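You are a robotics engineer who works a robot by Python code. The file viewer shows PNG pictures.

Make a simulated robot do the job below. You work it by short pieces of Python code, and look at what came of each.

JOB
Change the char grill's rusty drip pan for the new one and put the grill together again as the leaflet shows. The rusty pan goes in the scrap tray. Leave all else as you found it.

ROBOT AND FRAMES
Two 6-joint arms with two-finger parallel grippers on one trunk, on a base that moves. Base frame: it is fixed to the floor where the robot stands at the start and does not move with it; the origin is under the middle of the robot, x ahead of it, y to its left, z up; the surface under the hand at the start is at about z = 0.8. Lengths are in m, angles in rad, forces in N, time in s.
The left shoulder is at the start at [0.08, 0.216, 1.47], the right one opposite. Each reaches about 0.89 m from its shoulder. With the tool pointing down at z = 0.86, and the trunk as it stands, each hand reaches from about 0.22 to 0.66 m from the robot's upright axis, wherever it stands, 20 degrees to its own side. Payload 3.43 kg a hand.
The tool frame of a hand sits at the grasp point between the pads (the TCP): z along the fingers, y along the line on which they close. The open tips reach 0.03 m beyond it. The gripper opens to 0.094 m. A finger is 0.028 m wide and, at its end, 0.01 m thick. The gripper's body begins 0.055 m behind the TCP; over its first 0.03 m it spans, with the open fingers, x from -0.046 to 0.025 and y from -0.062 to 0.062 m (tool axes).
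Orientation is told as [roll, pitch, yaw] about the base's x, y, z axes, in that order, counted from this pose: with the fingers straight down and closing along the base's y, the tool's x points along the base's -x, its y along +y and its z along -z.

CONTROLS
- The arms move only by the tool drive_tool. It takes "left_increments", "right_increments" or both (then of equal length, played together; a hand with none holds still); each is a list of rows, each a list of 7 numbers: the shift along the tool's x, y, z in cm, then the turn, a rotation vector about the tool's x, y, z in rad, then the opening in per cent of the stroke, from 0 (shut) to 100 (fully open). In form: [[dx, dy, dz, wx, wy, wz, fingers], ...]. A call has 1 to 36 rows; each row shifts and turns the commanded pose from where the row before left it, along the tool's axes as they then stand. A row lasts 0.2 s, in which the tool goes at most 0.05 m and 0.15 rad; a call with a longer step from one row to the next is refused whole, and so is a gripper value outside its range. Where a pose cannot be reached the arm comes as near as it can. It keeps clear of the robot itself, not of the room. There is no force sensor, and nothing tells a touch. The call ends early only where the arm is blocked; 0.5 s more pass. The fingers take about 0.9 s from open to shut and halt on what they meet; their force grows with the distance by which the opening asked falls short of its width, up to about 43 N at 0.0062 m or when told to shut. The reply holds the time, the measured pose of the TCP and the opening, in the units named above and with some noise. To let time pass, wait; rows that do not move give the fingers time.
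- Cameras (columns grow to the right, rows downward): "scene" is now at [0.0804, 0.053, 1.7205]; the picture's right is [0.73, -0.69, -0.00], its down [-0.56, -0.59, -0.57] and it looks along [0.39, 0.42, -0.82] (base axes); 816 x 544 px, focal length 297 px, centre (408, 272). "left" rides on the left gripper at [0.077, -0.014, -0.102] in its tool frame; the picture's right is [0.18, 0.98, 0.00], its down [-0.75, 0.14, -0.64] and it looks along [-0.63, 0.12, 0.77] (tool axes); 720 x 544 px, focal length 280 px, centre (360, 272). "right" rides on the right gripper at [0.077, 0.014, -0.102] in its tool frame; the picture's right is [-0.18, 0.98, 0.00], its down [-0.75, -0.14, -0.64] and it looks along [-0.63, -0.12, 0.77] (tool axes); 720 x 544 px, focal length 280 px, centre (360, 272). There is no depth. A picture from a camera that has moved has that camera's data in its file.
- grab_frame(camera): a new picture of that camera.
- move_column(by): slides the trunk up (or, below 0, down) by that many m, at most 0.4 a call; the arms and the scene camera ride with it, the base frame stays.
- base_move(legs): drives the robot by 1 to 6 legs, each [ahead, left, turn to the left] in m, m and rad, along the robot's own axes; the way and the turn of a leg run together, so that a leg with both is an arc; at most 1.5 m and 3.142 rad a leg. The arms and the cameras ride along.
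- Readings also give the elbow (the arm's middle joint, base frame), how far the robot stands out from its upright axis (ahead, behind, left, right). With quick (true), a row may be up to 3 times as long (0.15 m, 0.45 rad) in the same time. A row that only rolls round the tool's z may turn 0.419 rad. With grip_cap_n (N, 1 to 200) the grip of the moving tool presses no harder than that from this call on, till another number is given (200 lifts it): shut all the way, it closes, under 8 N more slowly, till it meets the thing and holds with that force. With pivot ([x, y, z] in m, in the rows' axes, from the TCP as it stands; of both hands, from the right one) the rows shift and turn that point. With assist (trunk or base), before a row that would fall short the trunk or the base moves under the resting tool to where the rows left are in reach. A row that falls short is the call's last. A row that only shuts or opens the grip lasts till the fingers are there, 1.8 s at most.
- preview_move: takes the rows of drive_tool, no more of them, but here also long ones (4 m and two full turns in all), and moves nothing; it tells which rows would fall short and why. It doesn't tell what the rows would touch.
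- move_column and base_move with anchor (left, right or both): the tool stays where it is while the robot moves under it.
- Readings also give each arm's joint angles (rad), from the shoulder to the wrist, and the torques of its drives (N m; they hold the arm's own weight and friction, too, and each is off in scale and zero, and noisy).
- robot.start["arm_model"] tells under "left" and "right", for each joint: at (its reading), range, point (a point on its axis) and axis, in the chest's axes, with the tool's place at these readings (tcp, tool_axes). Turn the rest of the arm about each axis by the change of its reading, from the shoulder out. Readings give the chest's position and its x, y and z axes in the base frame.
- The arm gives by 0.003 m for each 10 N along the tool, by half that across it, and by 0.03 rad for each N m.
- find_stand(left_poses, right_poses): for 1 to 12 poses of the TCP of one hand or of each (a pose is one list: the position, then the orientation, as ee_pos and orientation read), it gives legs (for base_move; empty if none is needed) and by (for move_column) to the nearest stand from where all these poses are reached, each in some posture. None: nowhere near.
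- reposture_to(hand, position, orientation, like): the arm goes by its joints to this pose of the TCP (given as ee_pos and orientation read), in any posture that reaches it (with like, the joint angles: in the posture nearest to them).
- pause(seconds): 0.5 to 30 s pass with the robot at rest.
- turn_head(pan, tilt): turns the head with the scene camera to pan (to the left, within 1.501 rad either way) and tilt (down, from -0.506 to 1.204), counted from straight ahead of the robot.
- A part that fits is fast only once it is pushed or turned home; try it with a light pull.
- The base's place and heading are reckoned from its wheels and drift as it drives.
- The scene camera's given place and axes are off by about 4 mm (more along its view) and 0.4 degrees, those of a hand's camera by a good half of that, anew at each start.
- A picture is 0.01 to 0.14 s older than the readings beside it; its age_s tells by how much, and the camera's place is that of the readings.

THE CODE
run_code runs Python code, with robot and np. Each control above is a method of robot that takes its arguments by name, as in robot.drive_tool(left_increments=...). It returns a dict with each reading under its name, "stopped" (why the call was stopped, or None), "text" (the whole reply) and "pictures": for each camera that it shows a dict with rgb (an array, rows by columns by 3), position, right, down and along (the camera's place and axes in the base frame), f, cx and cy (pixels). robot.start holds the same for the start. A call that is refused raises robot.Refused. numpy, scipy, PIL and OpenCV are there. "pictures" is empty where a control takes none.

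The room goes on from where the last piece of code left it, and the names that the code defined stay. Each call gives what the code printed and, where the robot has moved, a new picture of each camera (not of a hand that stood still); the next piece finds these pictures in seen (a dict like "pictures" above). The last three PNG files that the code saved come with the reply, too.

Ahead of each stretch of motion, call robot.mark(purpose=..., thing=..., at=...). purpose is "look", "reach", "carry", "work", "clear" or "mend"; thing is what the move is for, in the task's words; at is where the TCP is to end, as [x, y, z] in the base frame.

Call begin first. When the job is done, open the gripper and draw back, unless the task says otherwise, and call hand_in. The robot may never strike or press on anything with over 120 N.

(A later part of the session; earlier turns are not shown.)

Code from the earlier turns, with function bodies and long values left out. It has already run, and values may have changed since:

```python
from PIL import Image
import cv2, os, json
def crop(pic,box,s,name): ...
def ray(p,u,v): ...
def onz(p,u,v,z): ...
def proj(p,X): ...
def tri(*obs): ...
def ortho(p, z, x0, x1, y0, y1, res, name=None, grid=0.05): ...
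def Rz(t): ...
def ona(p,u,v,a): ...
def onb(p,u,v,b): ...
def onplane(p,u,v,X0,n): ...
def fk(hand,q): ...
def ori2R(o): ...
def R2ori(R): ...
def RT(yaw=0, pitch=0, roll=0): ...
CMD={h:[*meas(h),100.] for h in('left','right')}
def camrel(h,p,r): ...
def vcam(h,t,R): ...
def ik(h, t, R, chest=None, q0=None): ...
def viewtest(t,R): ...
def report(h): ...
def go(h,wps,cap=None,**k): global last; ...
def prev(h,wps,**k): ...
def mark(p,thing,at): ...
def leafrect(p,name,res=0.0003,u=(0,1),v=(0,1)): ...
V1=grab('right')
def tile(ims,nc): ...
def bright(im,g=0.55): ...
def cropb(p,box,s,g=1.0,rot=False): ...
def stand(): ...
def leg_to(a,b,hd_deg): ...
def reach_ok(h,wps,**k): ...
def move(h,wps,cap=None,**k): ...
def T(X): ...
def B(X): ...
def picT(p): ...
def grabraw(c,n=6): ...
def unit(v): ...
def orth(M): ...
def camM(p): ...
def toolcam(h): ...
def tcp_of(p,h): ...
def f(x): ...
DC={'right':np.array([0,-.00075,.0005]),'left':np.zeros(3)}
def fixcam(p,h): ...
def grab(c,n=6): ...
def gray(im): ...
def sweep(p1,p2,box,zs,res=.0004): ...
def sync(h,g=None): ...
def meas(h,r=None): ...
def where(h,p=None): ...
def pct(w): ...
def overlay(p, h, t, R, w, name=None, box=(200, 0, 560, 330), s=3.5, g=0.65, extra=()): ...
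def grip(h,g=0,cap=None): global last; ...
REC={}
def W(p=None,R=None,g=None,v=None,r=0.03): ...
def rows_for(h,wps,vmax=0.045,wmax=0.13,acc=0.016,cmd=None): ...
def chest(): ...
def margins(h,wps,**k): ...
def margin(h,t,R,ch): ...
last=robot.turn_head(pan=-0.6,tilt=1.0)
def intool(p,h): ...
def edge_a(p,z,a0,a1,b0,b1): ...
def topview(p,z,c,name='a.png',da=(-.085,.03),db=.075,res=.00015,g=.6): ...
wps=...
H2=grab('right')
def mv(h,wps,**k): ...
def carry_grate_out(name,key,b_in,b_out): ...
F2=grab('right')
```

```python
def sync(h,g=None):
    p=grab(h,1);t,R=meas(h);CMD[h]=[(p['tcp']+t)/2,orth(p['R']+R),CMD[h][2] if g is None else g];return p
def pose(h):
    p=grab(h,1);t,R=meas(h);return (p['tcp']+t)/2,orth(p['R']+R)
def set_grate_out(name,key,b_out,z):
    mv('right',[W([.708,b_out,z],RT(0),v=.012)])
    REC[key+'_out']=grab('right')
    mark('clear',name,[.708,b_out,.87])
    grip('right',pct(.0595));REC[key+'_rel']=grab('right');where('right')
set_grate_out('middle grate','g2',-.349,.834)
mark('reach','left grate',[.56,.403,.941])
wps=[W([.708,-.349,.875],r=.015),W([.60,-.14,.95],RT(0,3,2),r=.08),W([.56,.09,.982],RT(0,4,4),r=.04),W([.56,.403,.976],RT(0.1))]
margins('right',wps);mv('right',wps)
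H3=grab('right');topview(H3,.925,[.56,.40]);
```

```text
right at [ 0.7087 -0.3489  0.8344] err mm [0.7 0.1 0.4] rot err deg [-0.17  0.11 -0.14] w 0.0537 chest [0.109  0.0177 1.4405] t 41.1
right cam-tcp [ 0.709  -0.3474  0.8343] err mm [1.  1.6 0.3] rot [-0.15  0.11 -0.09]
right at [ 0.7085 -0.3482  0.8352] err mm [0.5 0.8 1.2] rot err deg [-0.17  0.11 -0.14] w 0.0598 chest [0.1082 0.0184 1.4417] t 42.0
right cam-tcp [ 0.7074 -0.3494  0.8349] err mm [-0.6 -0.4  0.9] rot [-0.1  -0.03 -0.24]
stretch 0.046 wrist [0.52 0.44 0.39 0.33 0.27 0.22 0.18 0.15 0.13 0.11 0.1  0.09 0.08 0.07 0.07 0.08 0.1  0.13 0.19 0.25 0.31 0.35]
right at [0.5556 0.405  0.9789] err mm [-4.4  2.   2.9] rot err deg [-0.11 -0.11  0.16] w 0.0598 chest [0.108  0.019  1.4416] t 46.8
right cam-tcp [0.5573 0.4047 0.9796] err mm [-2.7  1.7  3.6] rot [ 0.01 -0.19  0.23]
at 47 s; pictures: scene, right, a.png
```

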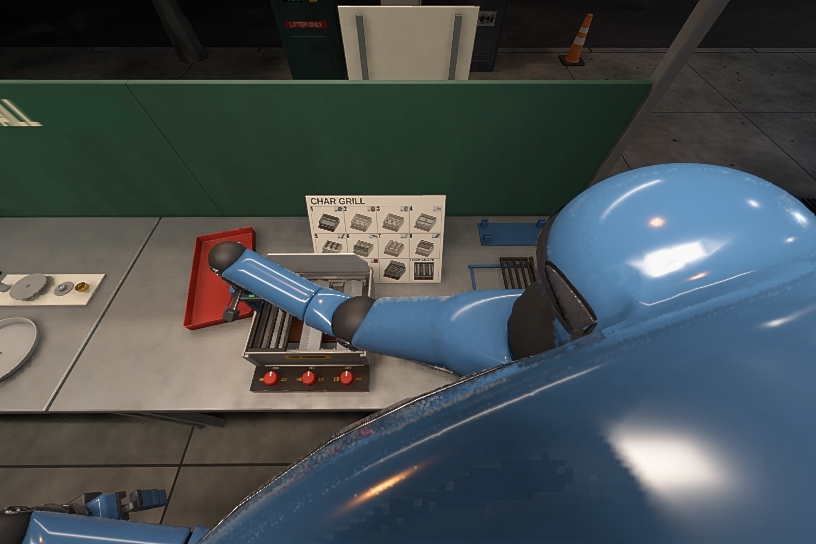

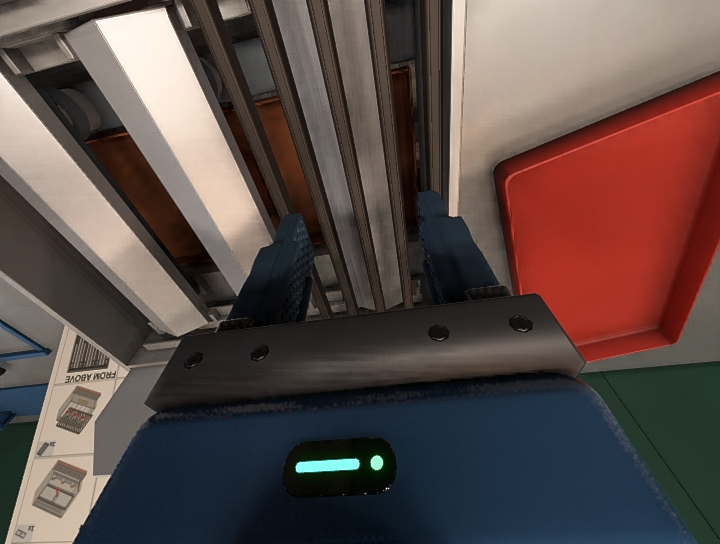

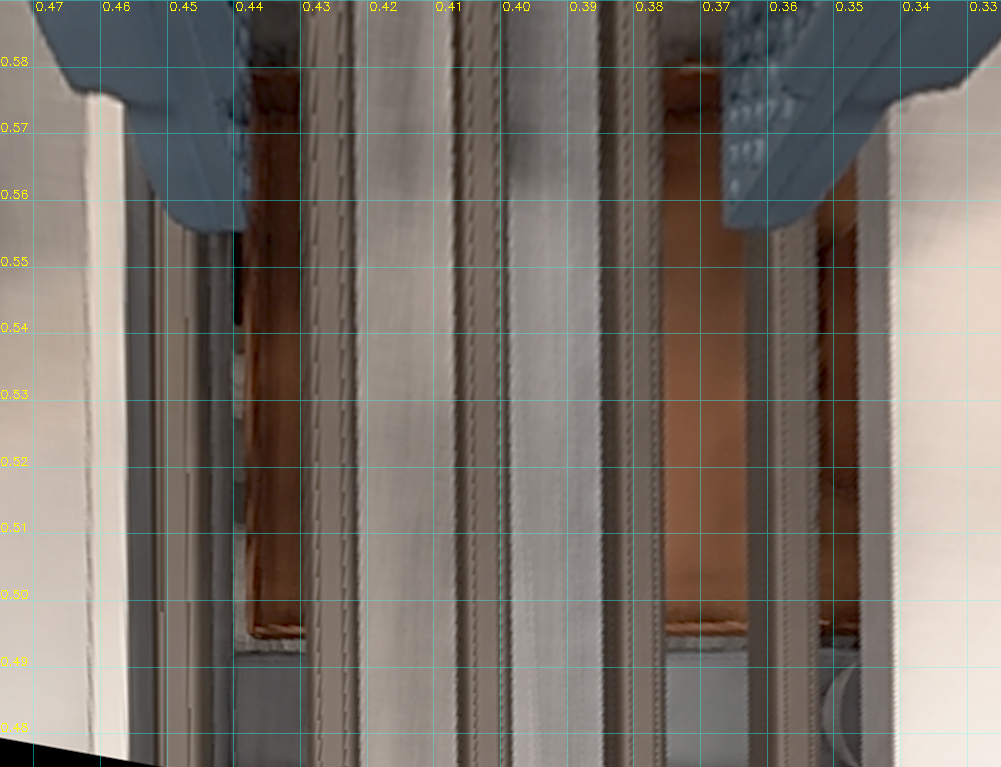

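```python
carry_grate_out('left grate','g3',.4022,-.242)
F3=grab('right')
zin=REC['g3_in']['tcp'][2]
Image.fromarray(np.vstack([bright(ortho(intool(p,'right'),-.015,-.09,.0,-.1,.07,.00015,None,.01),.6) for p in(REC['g3_in'],F3)])).save('a.png')
s5=grab('scene');Image.fromarray(cropb(s5,(235,245,385,400),7,.7)).save('b.png')
```

```text
right at [0.5613 0.4018 0.9398] err mm [ 1.3 -0.4 -1.2] rot err deg [-0.11  0.29 -0.18] w 0.0595 chest [0.108  0.0195 1.4418] t 48.4
right cam-tcp [0.5614 0.4003 0.9402] err mm [ 1.4 -1.9 -0.8] rot [ 0.03  0.28 -0.19]
right at [0.5612 0.4014 0.9393] err mm [ 1.2 -0.8 -1.7] rot err deg [-0.06  0.29  0.1 ] w 0.0539 chest [0.108  0.0191 1.4418] t 49.4
right cam-tcp [0.5613 0.3999 0.9397] err mm [ 1.3 -2.3 -1.3] rot [-0.08  0.3   0.03]
stretch 0.038 wrist [0.41 0.35 0.29 0.24 0.18 0.13 0.09 0.07 0.05 0.05 0.05 0.06 0.07 0.08 0.1  0.15 0.21 0.29 0.36 0.41 0.45]
right at [ 0.7072 -0.2427  0.8474] err mm [-0.8 -0.7 -2.6] rot err deg [ 0.46  0.06 -0.08] w 0.0539 chest [0.1092 0.0168 1.4401] t 54.6
right cam-tcp [ 0.7072 -0.2414  0.8474] err mm [-0.8  0.6 -2.6] rot [ 0.45 -0.07  0.01]
at 55 s; pictures: scene, right, a.png, b.png
```

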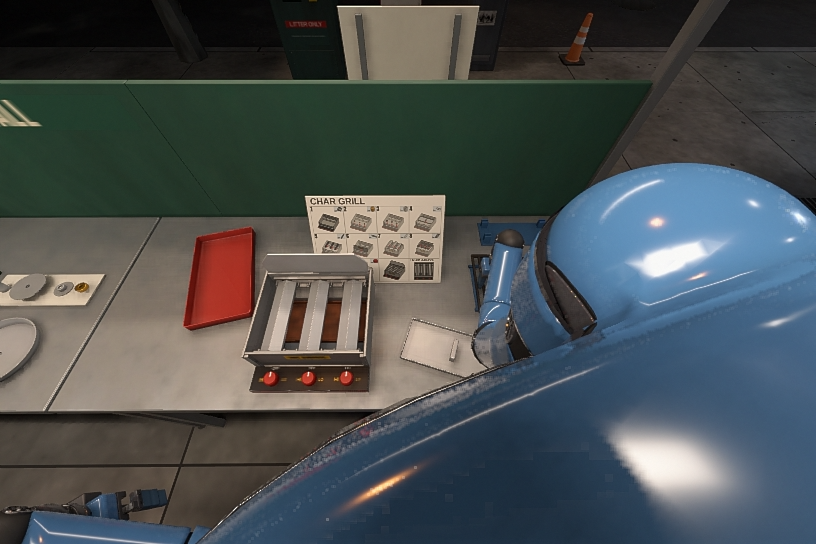

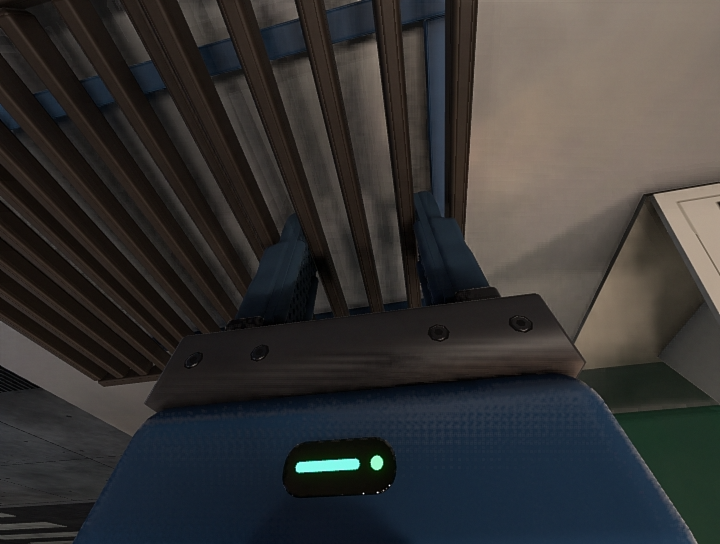

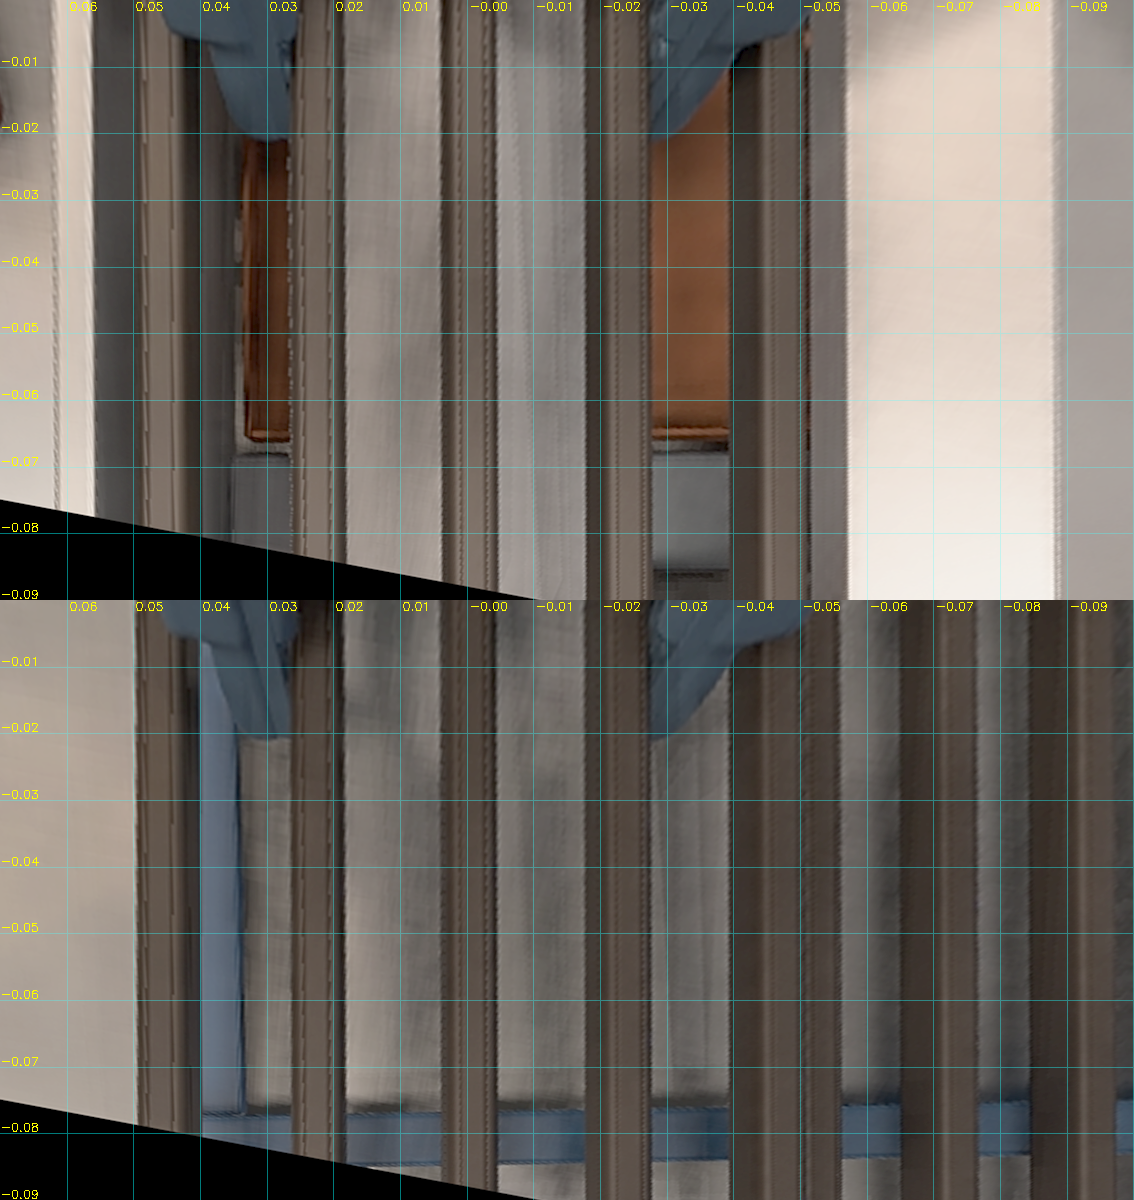

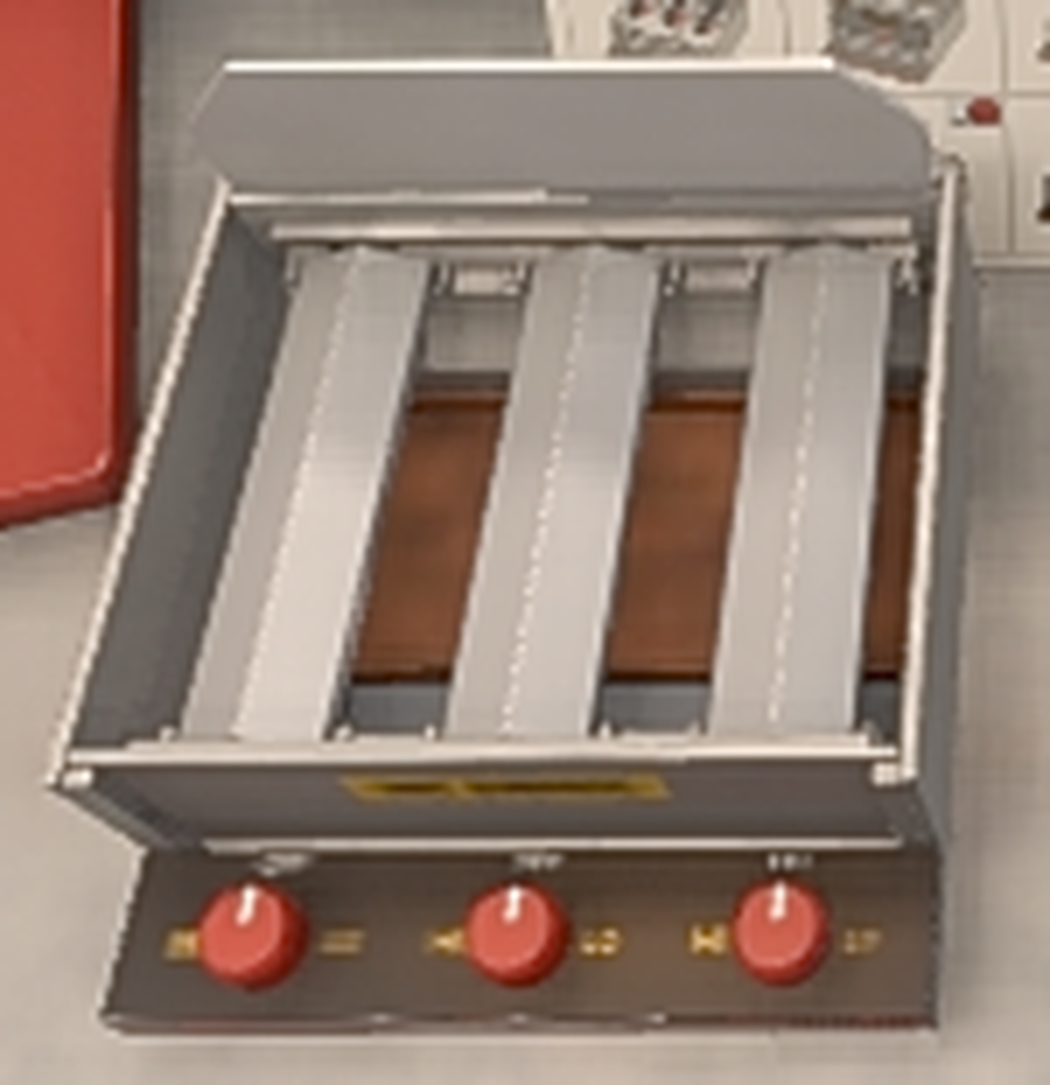

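```python
set_grate_out('left grate','g3',-.2452,.8322)
g2,g3=REC['g2_in'],REC['g3_in']
Image.fromarray(tile([cropb(H2,(0,0,260,190),3,.7),cropb(H3,(0,0,260,190),3,.7),cropb(g2,(0,0,260,190),3,.7),cropb(H3,(60,200,320,390),3,.7)],2)).save('a.png')
Image.fromarray(np.vstack([bright(ortho(p,.895,.43,.69,.13,.36,.0003,None,.01),.7) for p in(H2,H3)]).reshape(2,-1,767,3).transpose(1,0,2,3).reshape(-1,2*767,3) if False else np.hstack([bright(ortho(p,.895,.43,.69,.13,.36,.0003,None,.01),.7) for p in(H2,H3)])).save('b.png')
```

```text
right at [ 0.7086 -0.2458  0.8322] err mm [ 0.6 -0.6 -0. ] rot err deg [-0.11  0.17  0.09] w 0.0539 chest [0.109  0.017  1.4402] t 55.5
right cam-tcp [ 0.7076 -0.2454  0.8317] err mm [-0.4 -0.2 -0.5] rot [-0.02  0.05  0.01]
right at [ 0.7073 -0.2443  0.8308] err mm [-0.7  0.9 -1.4] rot err deg [-0.11  0.17  0.09] w 0.0599 chest [0.1086 0.0184 1.4407] t 56.2
right cam-tcp [ 0.7065 -0.2432  0.8301] err mm [-1.5  2.  -2.1] rot [ 0.    0.21 -0.07]
at 56 s; pictures: scene, right, a.png, b.png
```

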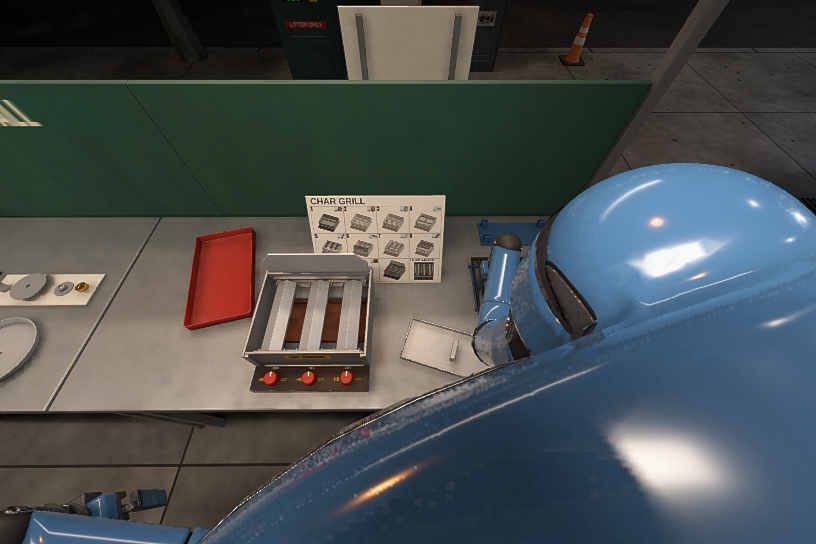

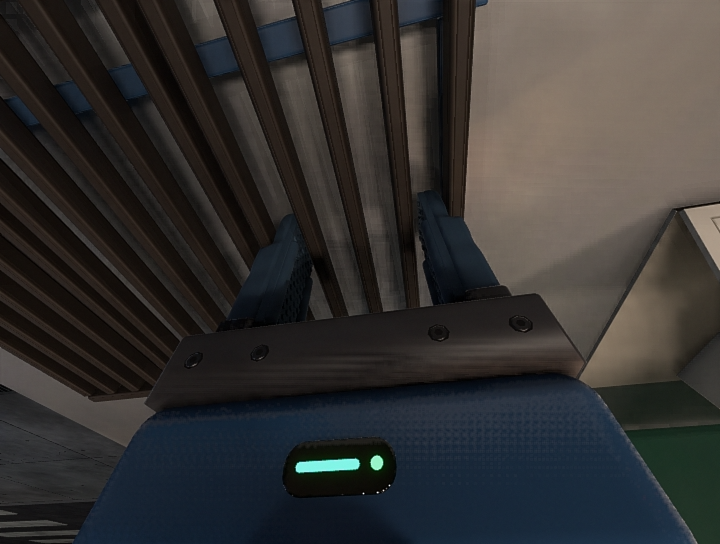

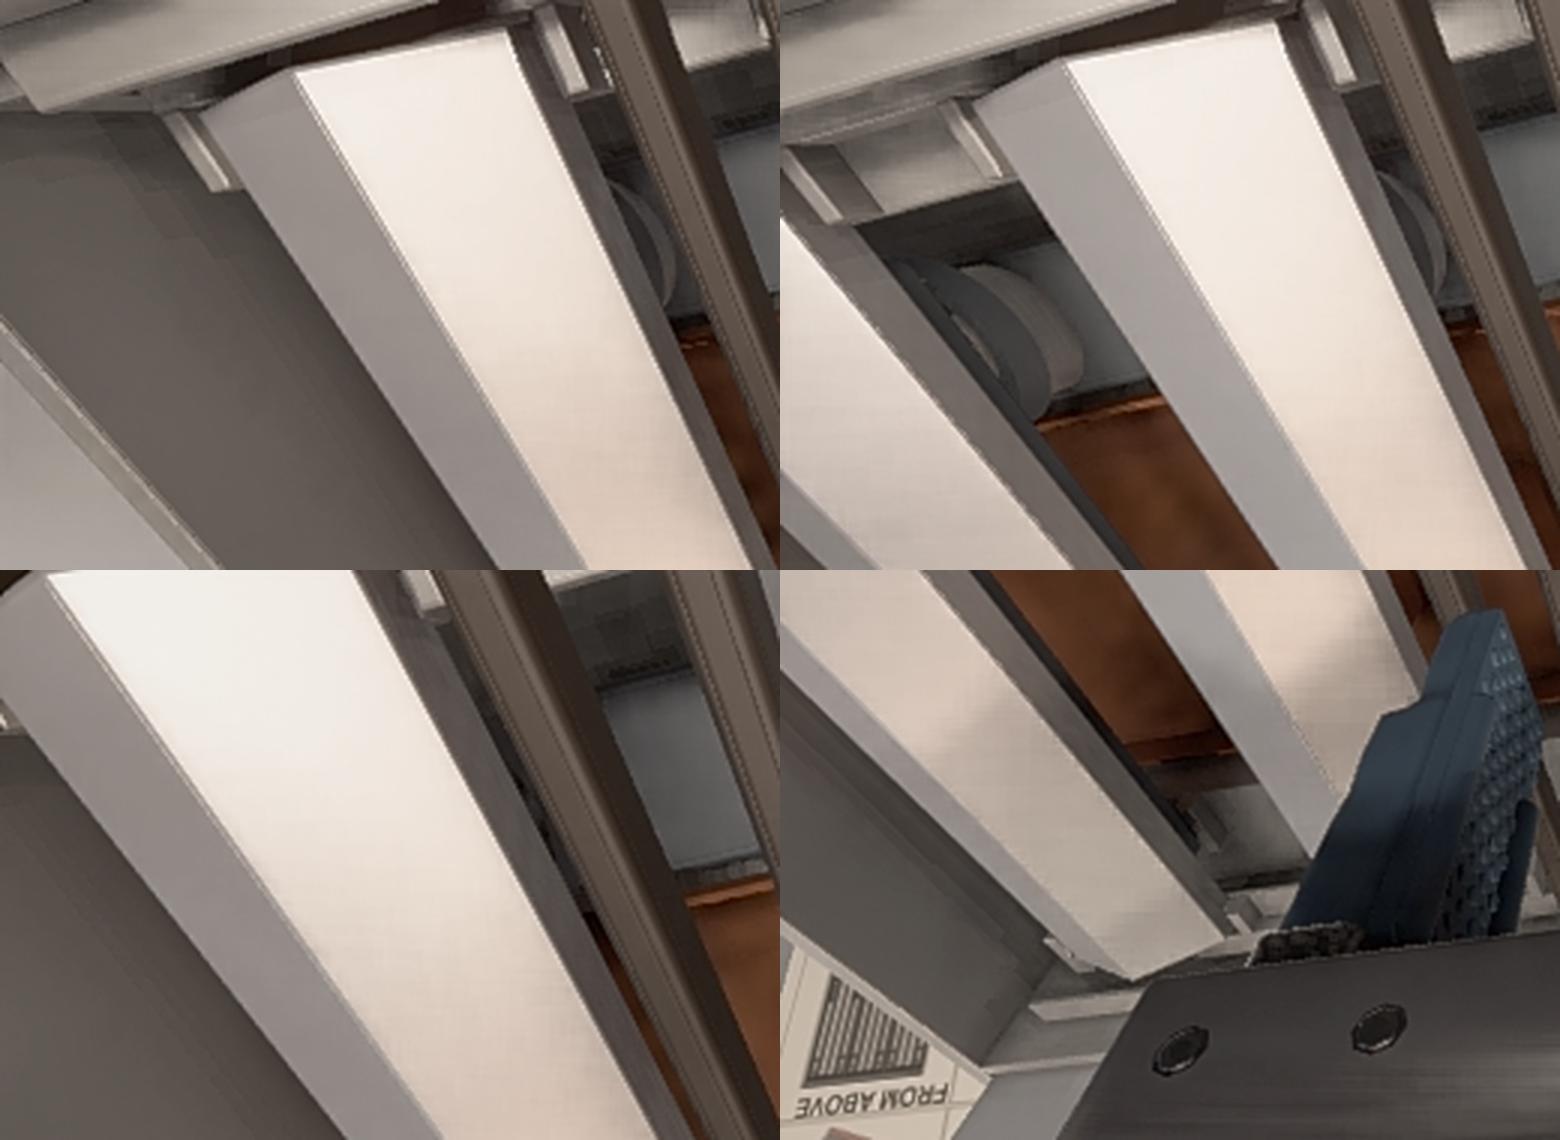

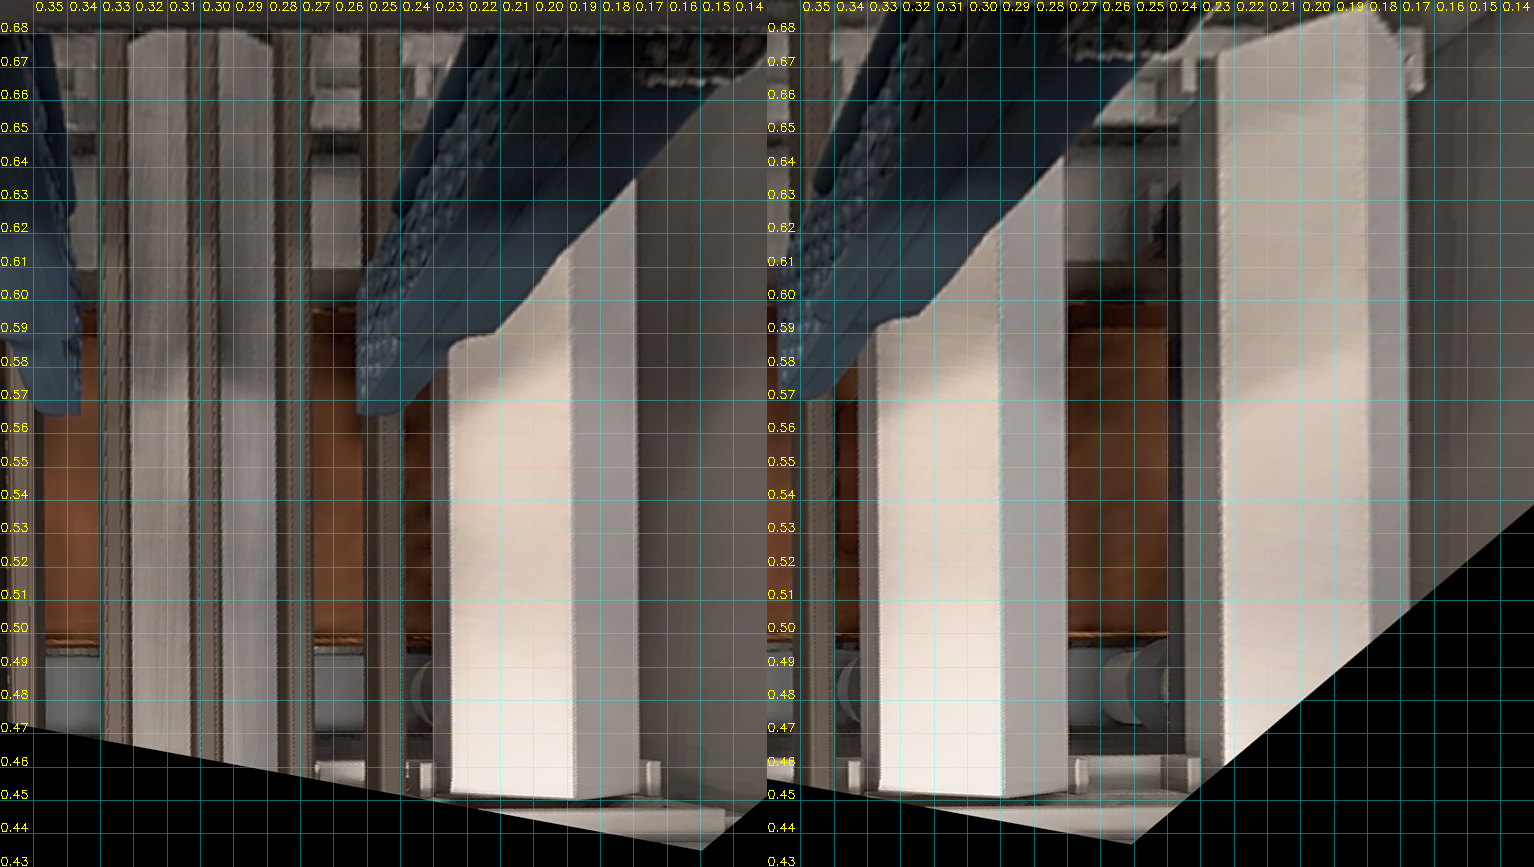

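```python
tc=toolcam('right');tc['position']=tc['position']+DC['right']
im=cropb(V1,(440,170,610,350),5,.5).copy()
for y in(.047,.057,.062,.067,.072):
    p=((proj(tc,[[.013,y,.03],[.013,y,-.055]])-[440,170])*5).astype(int);cv2.line(im,tuple(p[0]),tuple(p[1]),(0,255,0),1)
for z in(.03,.01,0,-.01,-.02,-.03,-.04,-.055):
    p=((proj(tc,[[.013,.047,z],[.013,.072,z]])-[440,170])*5).astype(int);cv2.line(im,tuple(p[0]),tuple(p[1]),(255,255,0),1);cv2.putText(im,str(z),tuple(p[1]),0,.5,(255,0,0),1)
Image.fromarray(im).save('a.png')
Image.fromarray(np.vstack([bright(ortho(p,.914,.63,.70,.13,.47,.00025,None,.01),.7) for p in(H3,H2,s5)]+[bright(ortho(p,.914,.42,.49,.13,.47,.00025,None,.01),.7) for p in(H3,H2)])).save('b.png')
```

```text
at 56 s; pictures: a.png, b.png
```

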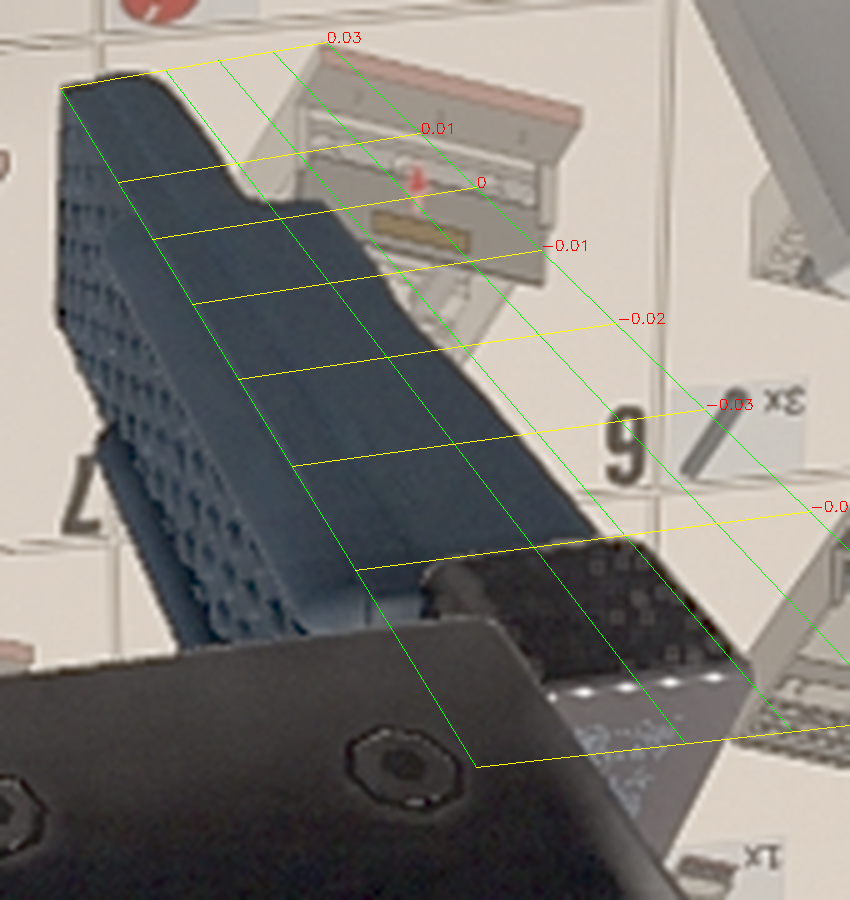

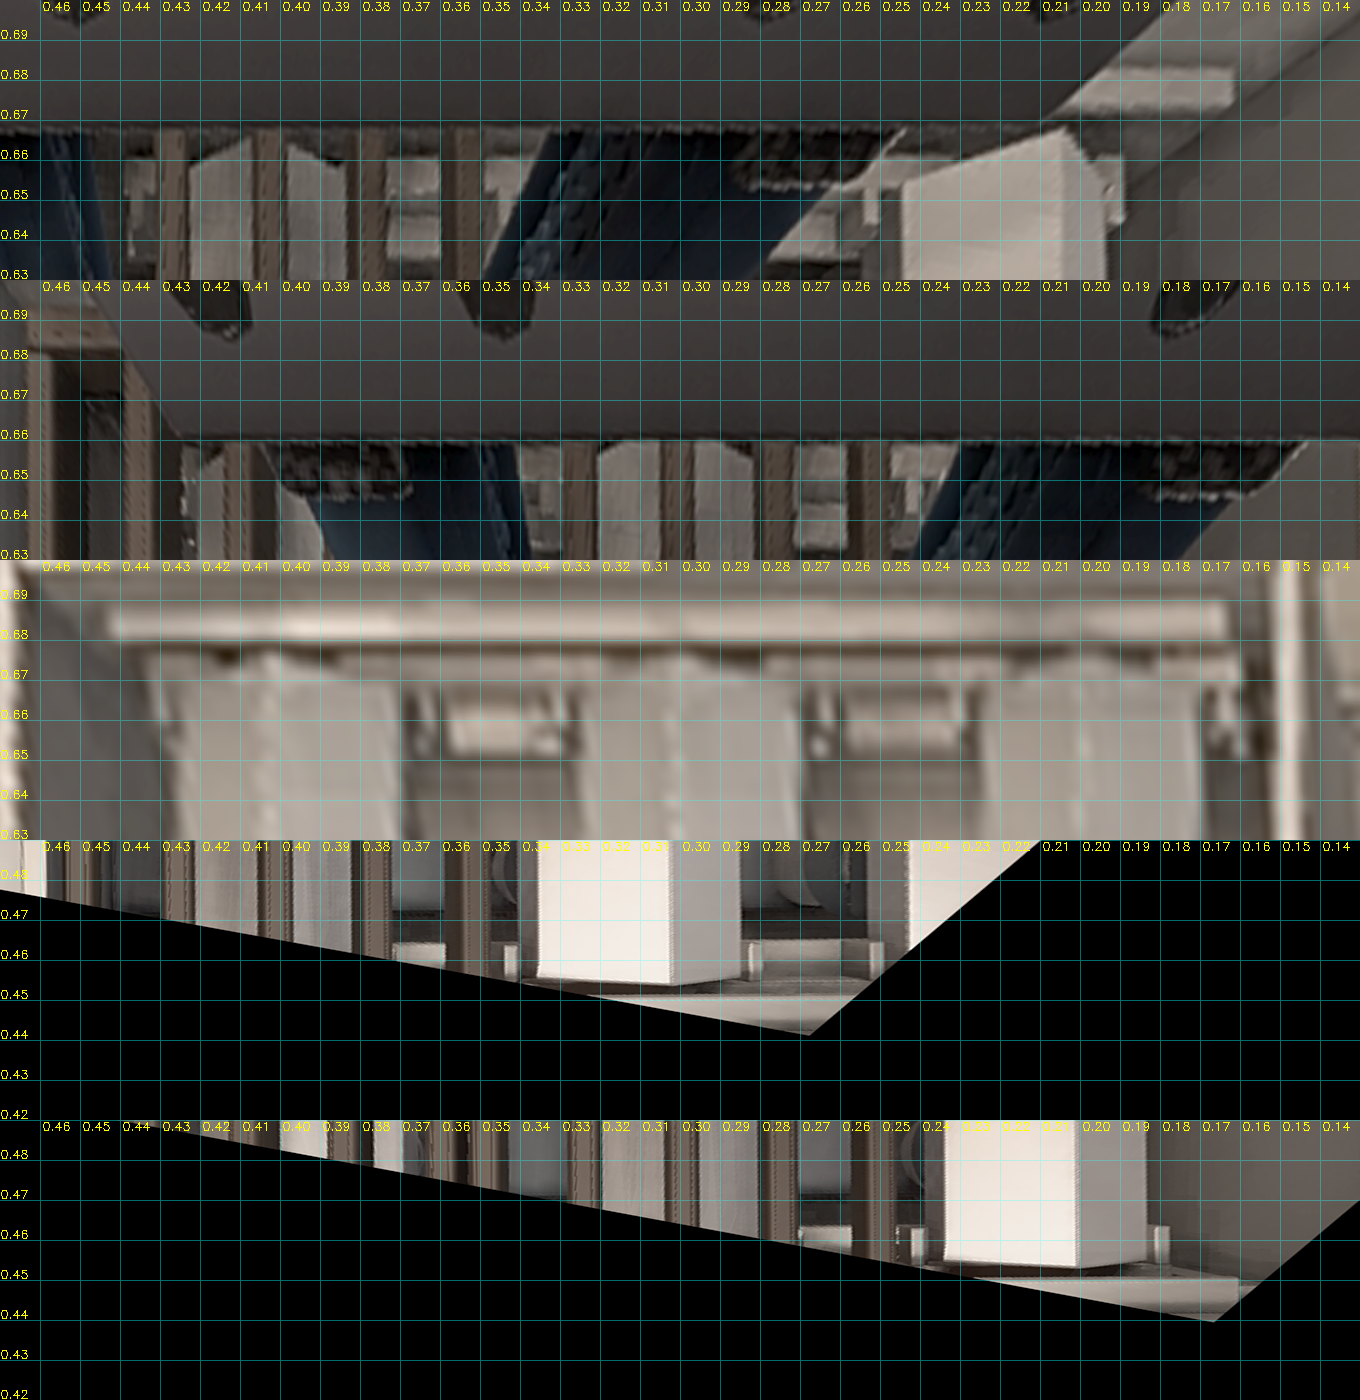

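```python
mark('reach','right radiant',[.5625,.199,.917])
wps=[W([.708,-.245,.875],g=pct(.0595),r=.015),W([.62,-.10,.95],RT(0,3,2),r=.05),W([.563,.09,.984],RT(0,4,4),r=.04),W([.563,.199,.974],RT(0.1),pct(.064))]
margins('right',wps);mv('right',wps)
K1=grab('right');topview(K1,.8975,[.56,.2],da=(-.11,.11),db=.12,res=.0002);
```

```text
stretch 0.101 wrist [0.46 0.39 0.34 0.3  0.24 0.19 0.15 0.12 0.11 0.09 0.08 0.06 0.05 0.04 0.04 0.05]
right at [0.5635 0.1971 0.9735] err mm [ 0.5 -1.9 -0.5] rot err deg [ 0.06 -0.46 -0.3 ] w 0.0635 chest [0.1083 0.0183 1.4407] t 61.1
right cam-tcp [0.563  0.1974 0.9742] err mm [ 0.  -1.6  0.2] rot [-0.08 -0.44 -0.35]
at 61 s; pictures: scene, right, a.png
```

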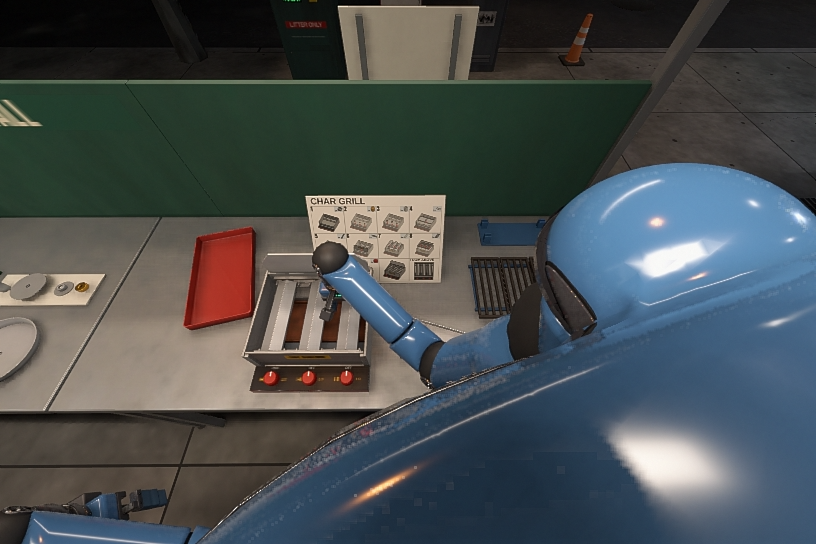

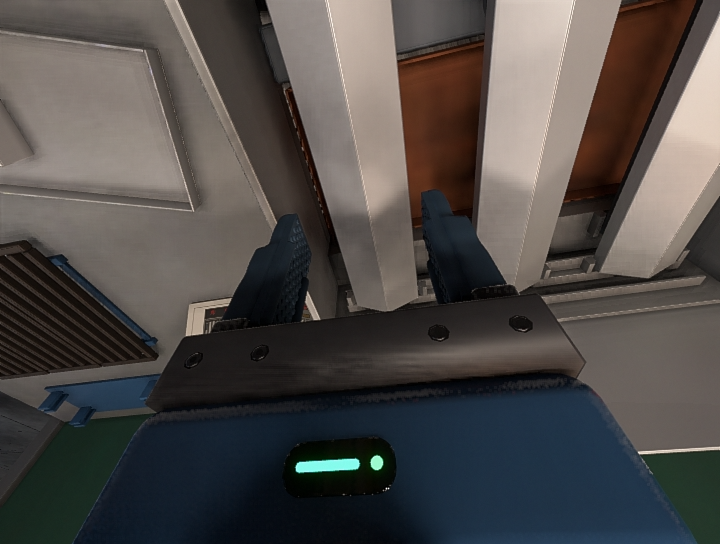

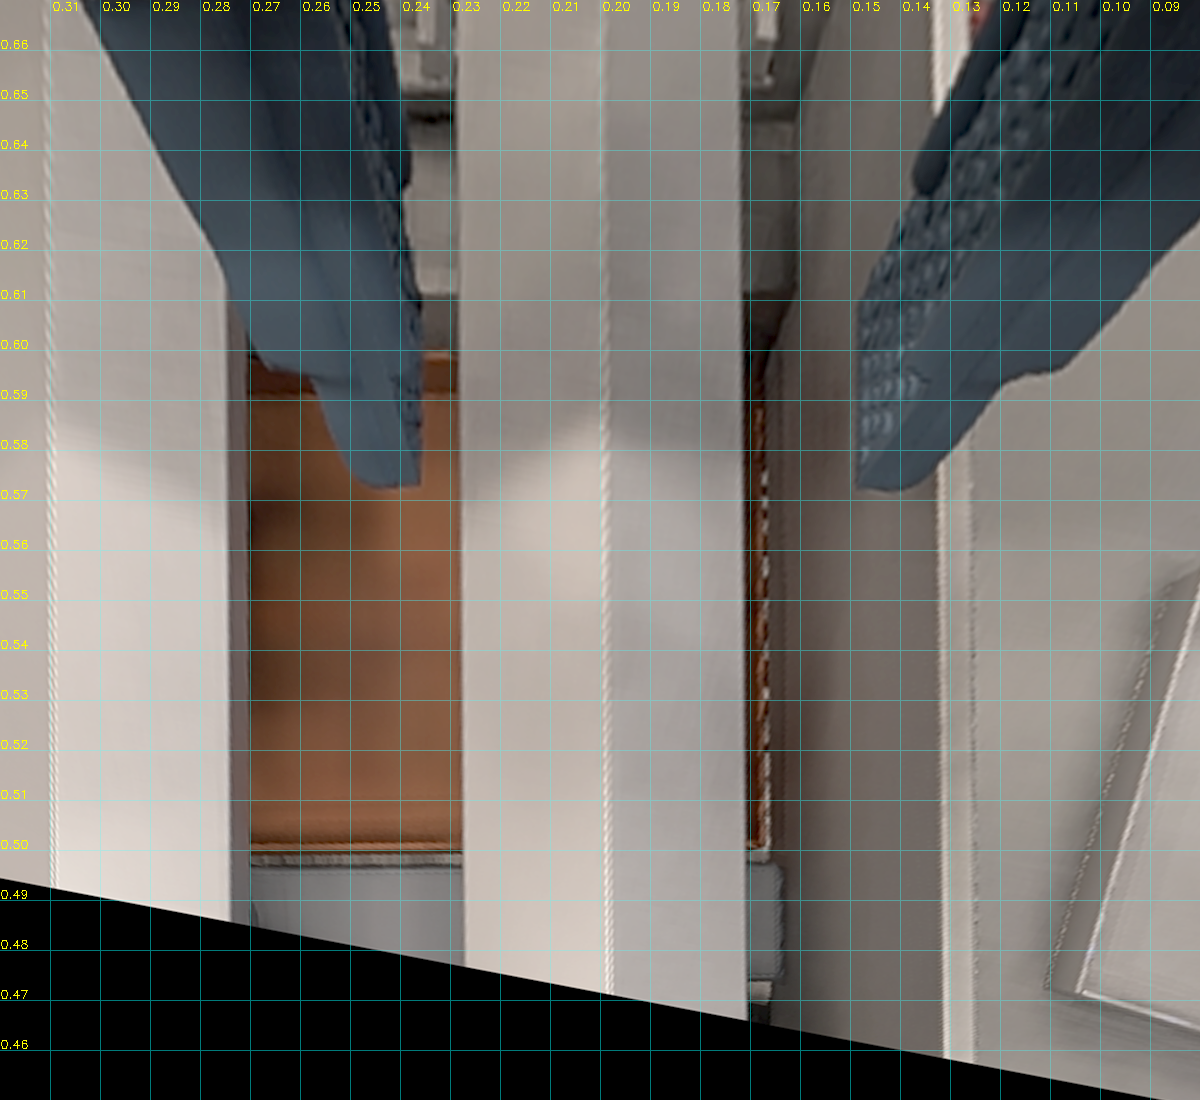

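```python
MATC=np.array([.473,-.436]);MY=7.7
def matslot(k): return MATC+k*.076*np.array([-np.sin(np.radians(MY)),np.cos(np.radians(MY))])
def take_radiant(name,key,b_in,yaw=.3):
    mark('reach',name,[.5625,b_in,.917])
    mv('right',[W([.5625,b_in,.95],RT(yaw),r=.008),W([.5625,b_in,.917],v=.02)])
    grip('right',0);A=grab('right');where('right',A);REC[key+'_in']=A;REC[key+'_pose']=pose('right')
    assert .052<last['right_width']<.059
def carry_radiant(name,key,k):
    t,R=REC[key+'_pose'];s=matslot(k)
    mark('carry',name,[*s,.835])
    wps=[W([t[0],t[1],.953],R,v=.015,r=.004),W([t[0]-.002,t[1]-.003,.99],RT(0,0,6 if t[1]<.25 else 2),r=.012,v=.03),W([.556,.10,.992],RT(0,0,9),r=.03),W([.54,-.03,.96],RT(1,2,4),r=.05),W([s[0]+.01,s[1]+.08,.90],RT(MY),r=.05),W([*s,.875],r=.015),W([*s,.86],v=.02)]
    margins('right',wps);mv('right',wps)
take_radiant('right radiant','r1',.1995)
carry_radiant('right radiant','r1',-1)
M1=grab('right')
Image.fromarray(np.vstack([bright(ortho(intool(p,'right'),-.02,-.09,.0,-.1,.1,.00015,None,.01),.6) for p in(REC['r1_in'],M1)])).save('a.png')
```

```text
right at [0.5638 0.2006 0.9158] err mm [ 1.3  1.1 -1.2] rot err deg [-0.12  0.11  0.07] w 0.0635 chest [0.1084 0.0185 1.4407] t 62.3
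right cam-tcp [0.5628 0.2009 0.9147] err mm [ 0.3  1.4 -2.3] rot [-0.02  0.08 -0.03]
right at [0.5639 0.2007 0.9163] err mm [ 1.4  1.2 -0.7] rot err deg [-0.12  0.06  0.25] w 0.0558 chest [0.1082 0.0183 1.4407] t 63.6
right cam-tcp [0.5642 0.2013 0.9164] err mm [ 1.7  1.8 -0.6] rot [-0.15  0.1   0.18]
stretch 0.107 wrist [0.18 0.14 0.1  0.08 0.06 0.05 0.04 0.04 0.05 0.08 0.11 0.13 0.14 0.15 0.15 0.16 0.16 0.18 0.2  0.24 0.29 0.34 0.38 0.42]
PREVIEW right hand would fall short: row 13, 14, 15, 16, 17, 18, 19, 20, 21, 22, 23, 24 (row 13: the arm would meet the robot's body; short by 0.038 m and 0.017 rad; another posture of the arm reaches the last pose; with assist the robot looks for a place from which the rows are in reach)
Traceback (most recent call last):
  File "code36", line 15, in <module>
    carry_radiant('right radiant','r1',-1)
    ~~~~~~~~~~~~~^^^^^^^^^^^^^^^^^^^^^^^^^
  File "code36", line 13, in carry_radiant
    margins('right',wps);mv('right',wps)
                         ~~^^^^^^^^^^^^^
  File "code30", line 3, in mv
    sync(h);move(h,wps,**k);p=grab(h,1);where(h,p);return p
            ~~~~^^^^^^^^^^^
  File "code14", line 16, in move
    assert reach_ok(h,wps,**k)
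           ~~~~~~~~^^^^^^^^^^^
AssertionError
at 64 s; pictures: scene, right
```

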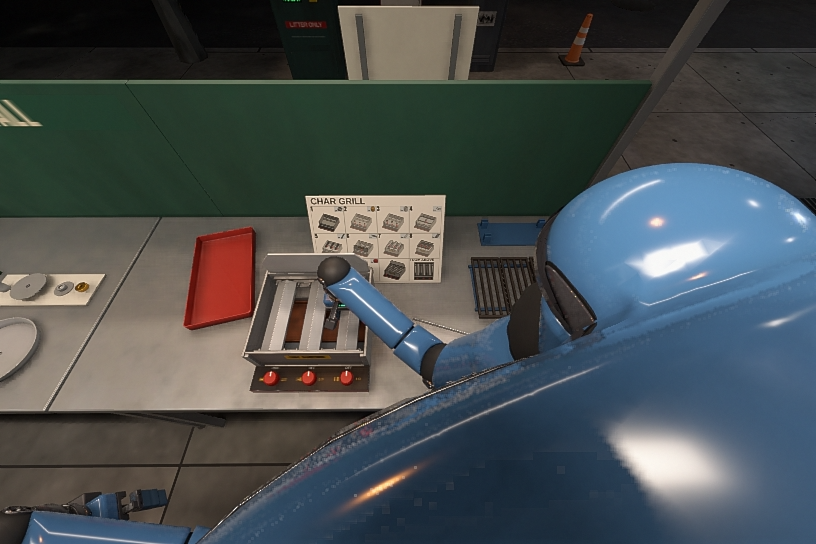

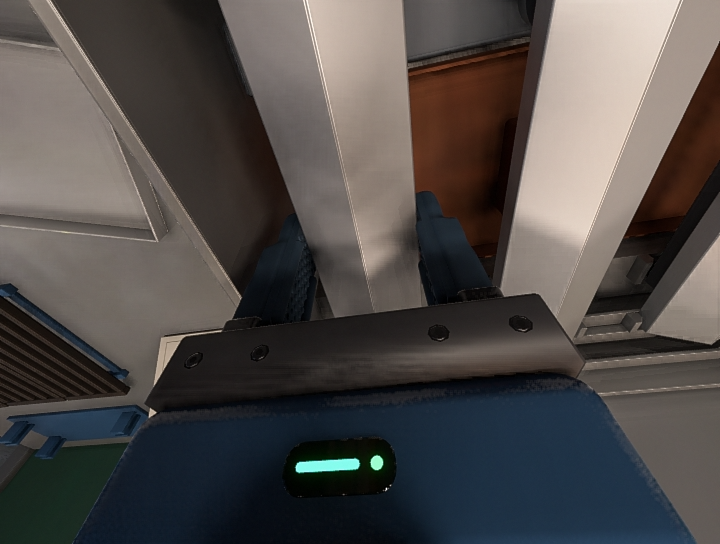

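```python
def carry_radiant(name,key,k):
    t,R=REC[key+'_pose'];s=matslot(k)
    mark('carry',name,[*s,.835])
    wps=[W([t[0],t[1],.953],R,v=.015,r=.004),W([t[0]-.002,t[1]-.003,.99],RT(0,0,6 if t[1]<.25 else 2),r=.012,v=.03),W([.56,.09,.992],RT(0,0,9),r=.03),W([.61,-.08,.96],RT(1,2,4),r=.06),W([.585,-.28,.91],RT(5),r=.07),W([*s,.878],RT(MY),r=.015),W([*s,.86],v=.02)]
    margins('right',wps);mv('right',wps)
carry_radiant('right radiant','r1',-1)
M1=grab('right')
Image.fromarray(np.vstack([bright(ortho(intool(p,'right'),-.02,-.09,.0,-.1,.1,.00015,None,.01),.6) for p in(REC['r1_in'],M1)])).save('a.png')
```

```text
stretch 0.107 wrist [0.18 0.14 0.1  0.08 0.06 0.05 0.04 0.04 0.04 0.04 0.06 0.07 0.09 0.11 0.14 0.17 0.19 0.22 0.24 0.26 0.29 0.32 0.35 0.38 0.42]
right at [ 0.4823 -0.5108  0.8608] err mm [-0.8  0.6  0.8] rot err deg [ 0.08 -0.16  0.12] w 0.0558 chest [0.1075 0.0189 1.4419] t 69.1
right cam-tcp [ 0.4821 -0.5114  0.8594] err mm [-1.1 -0.  -0.6] rot [ 0.02 -0.07  0.23]
at 69 s; pictures: scene, right, a.png
```

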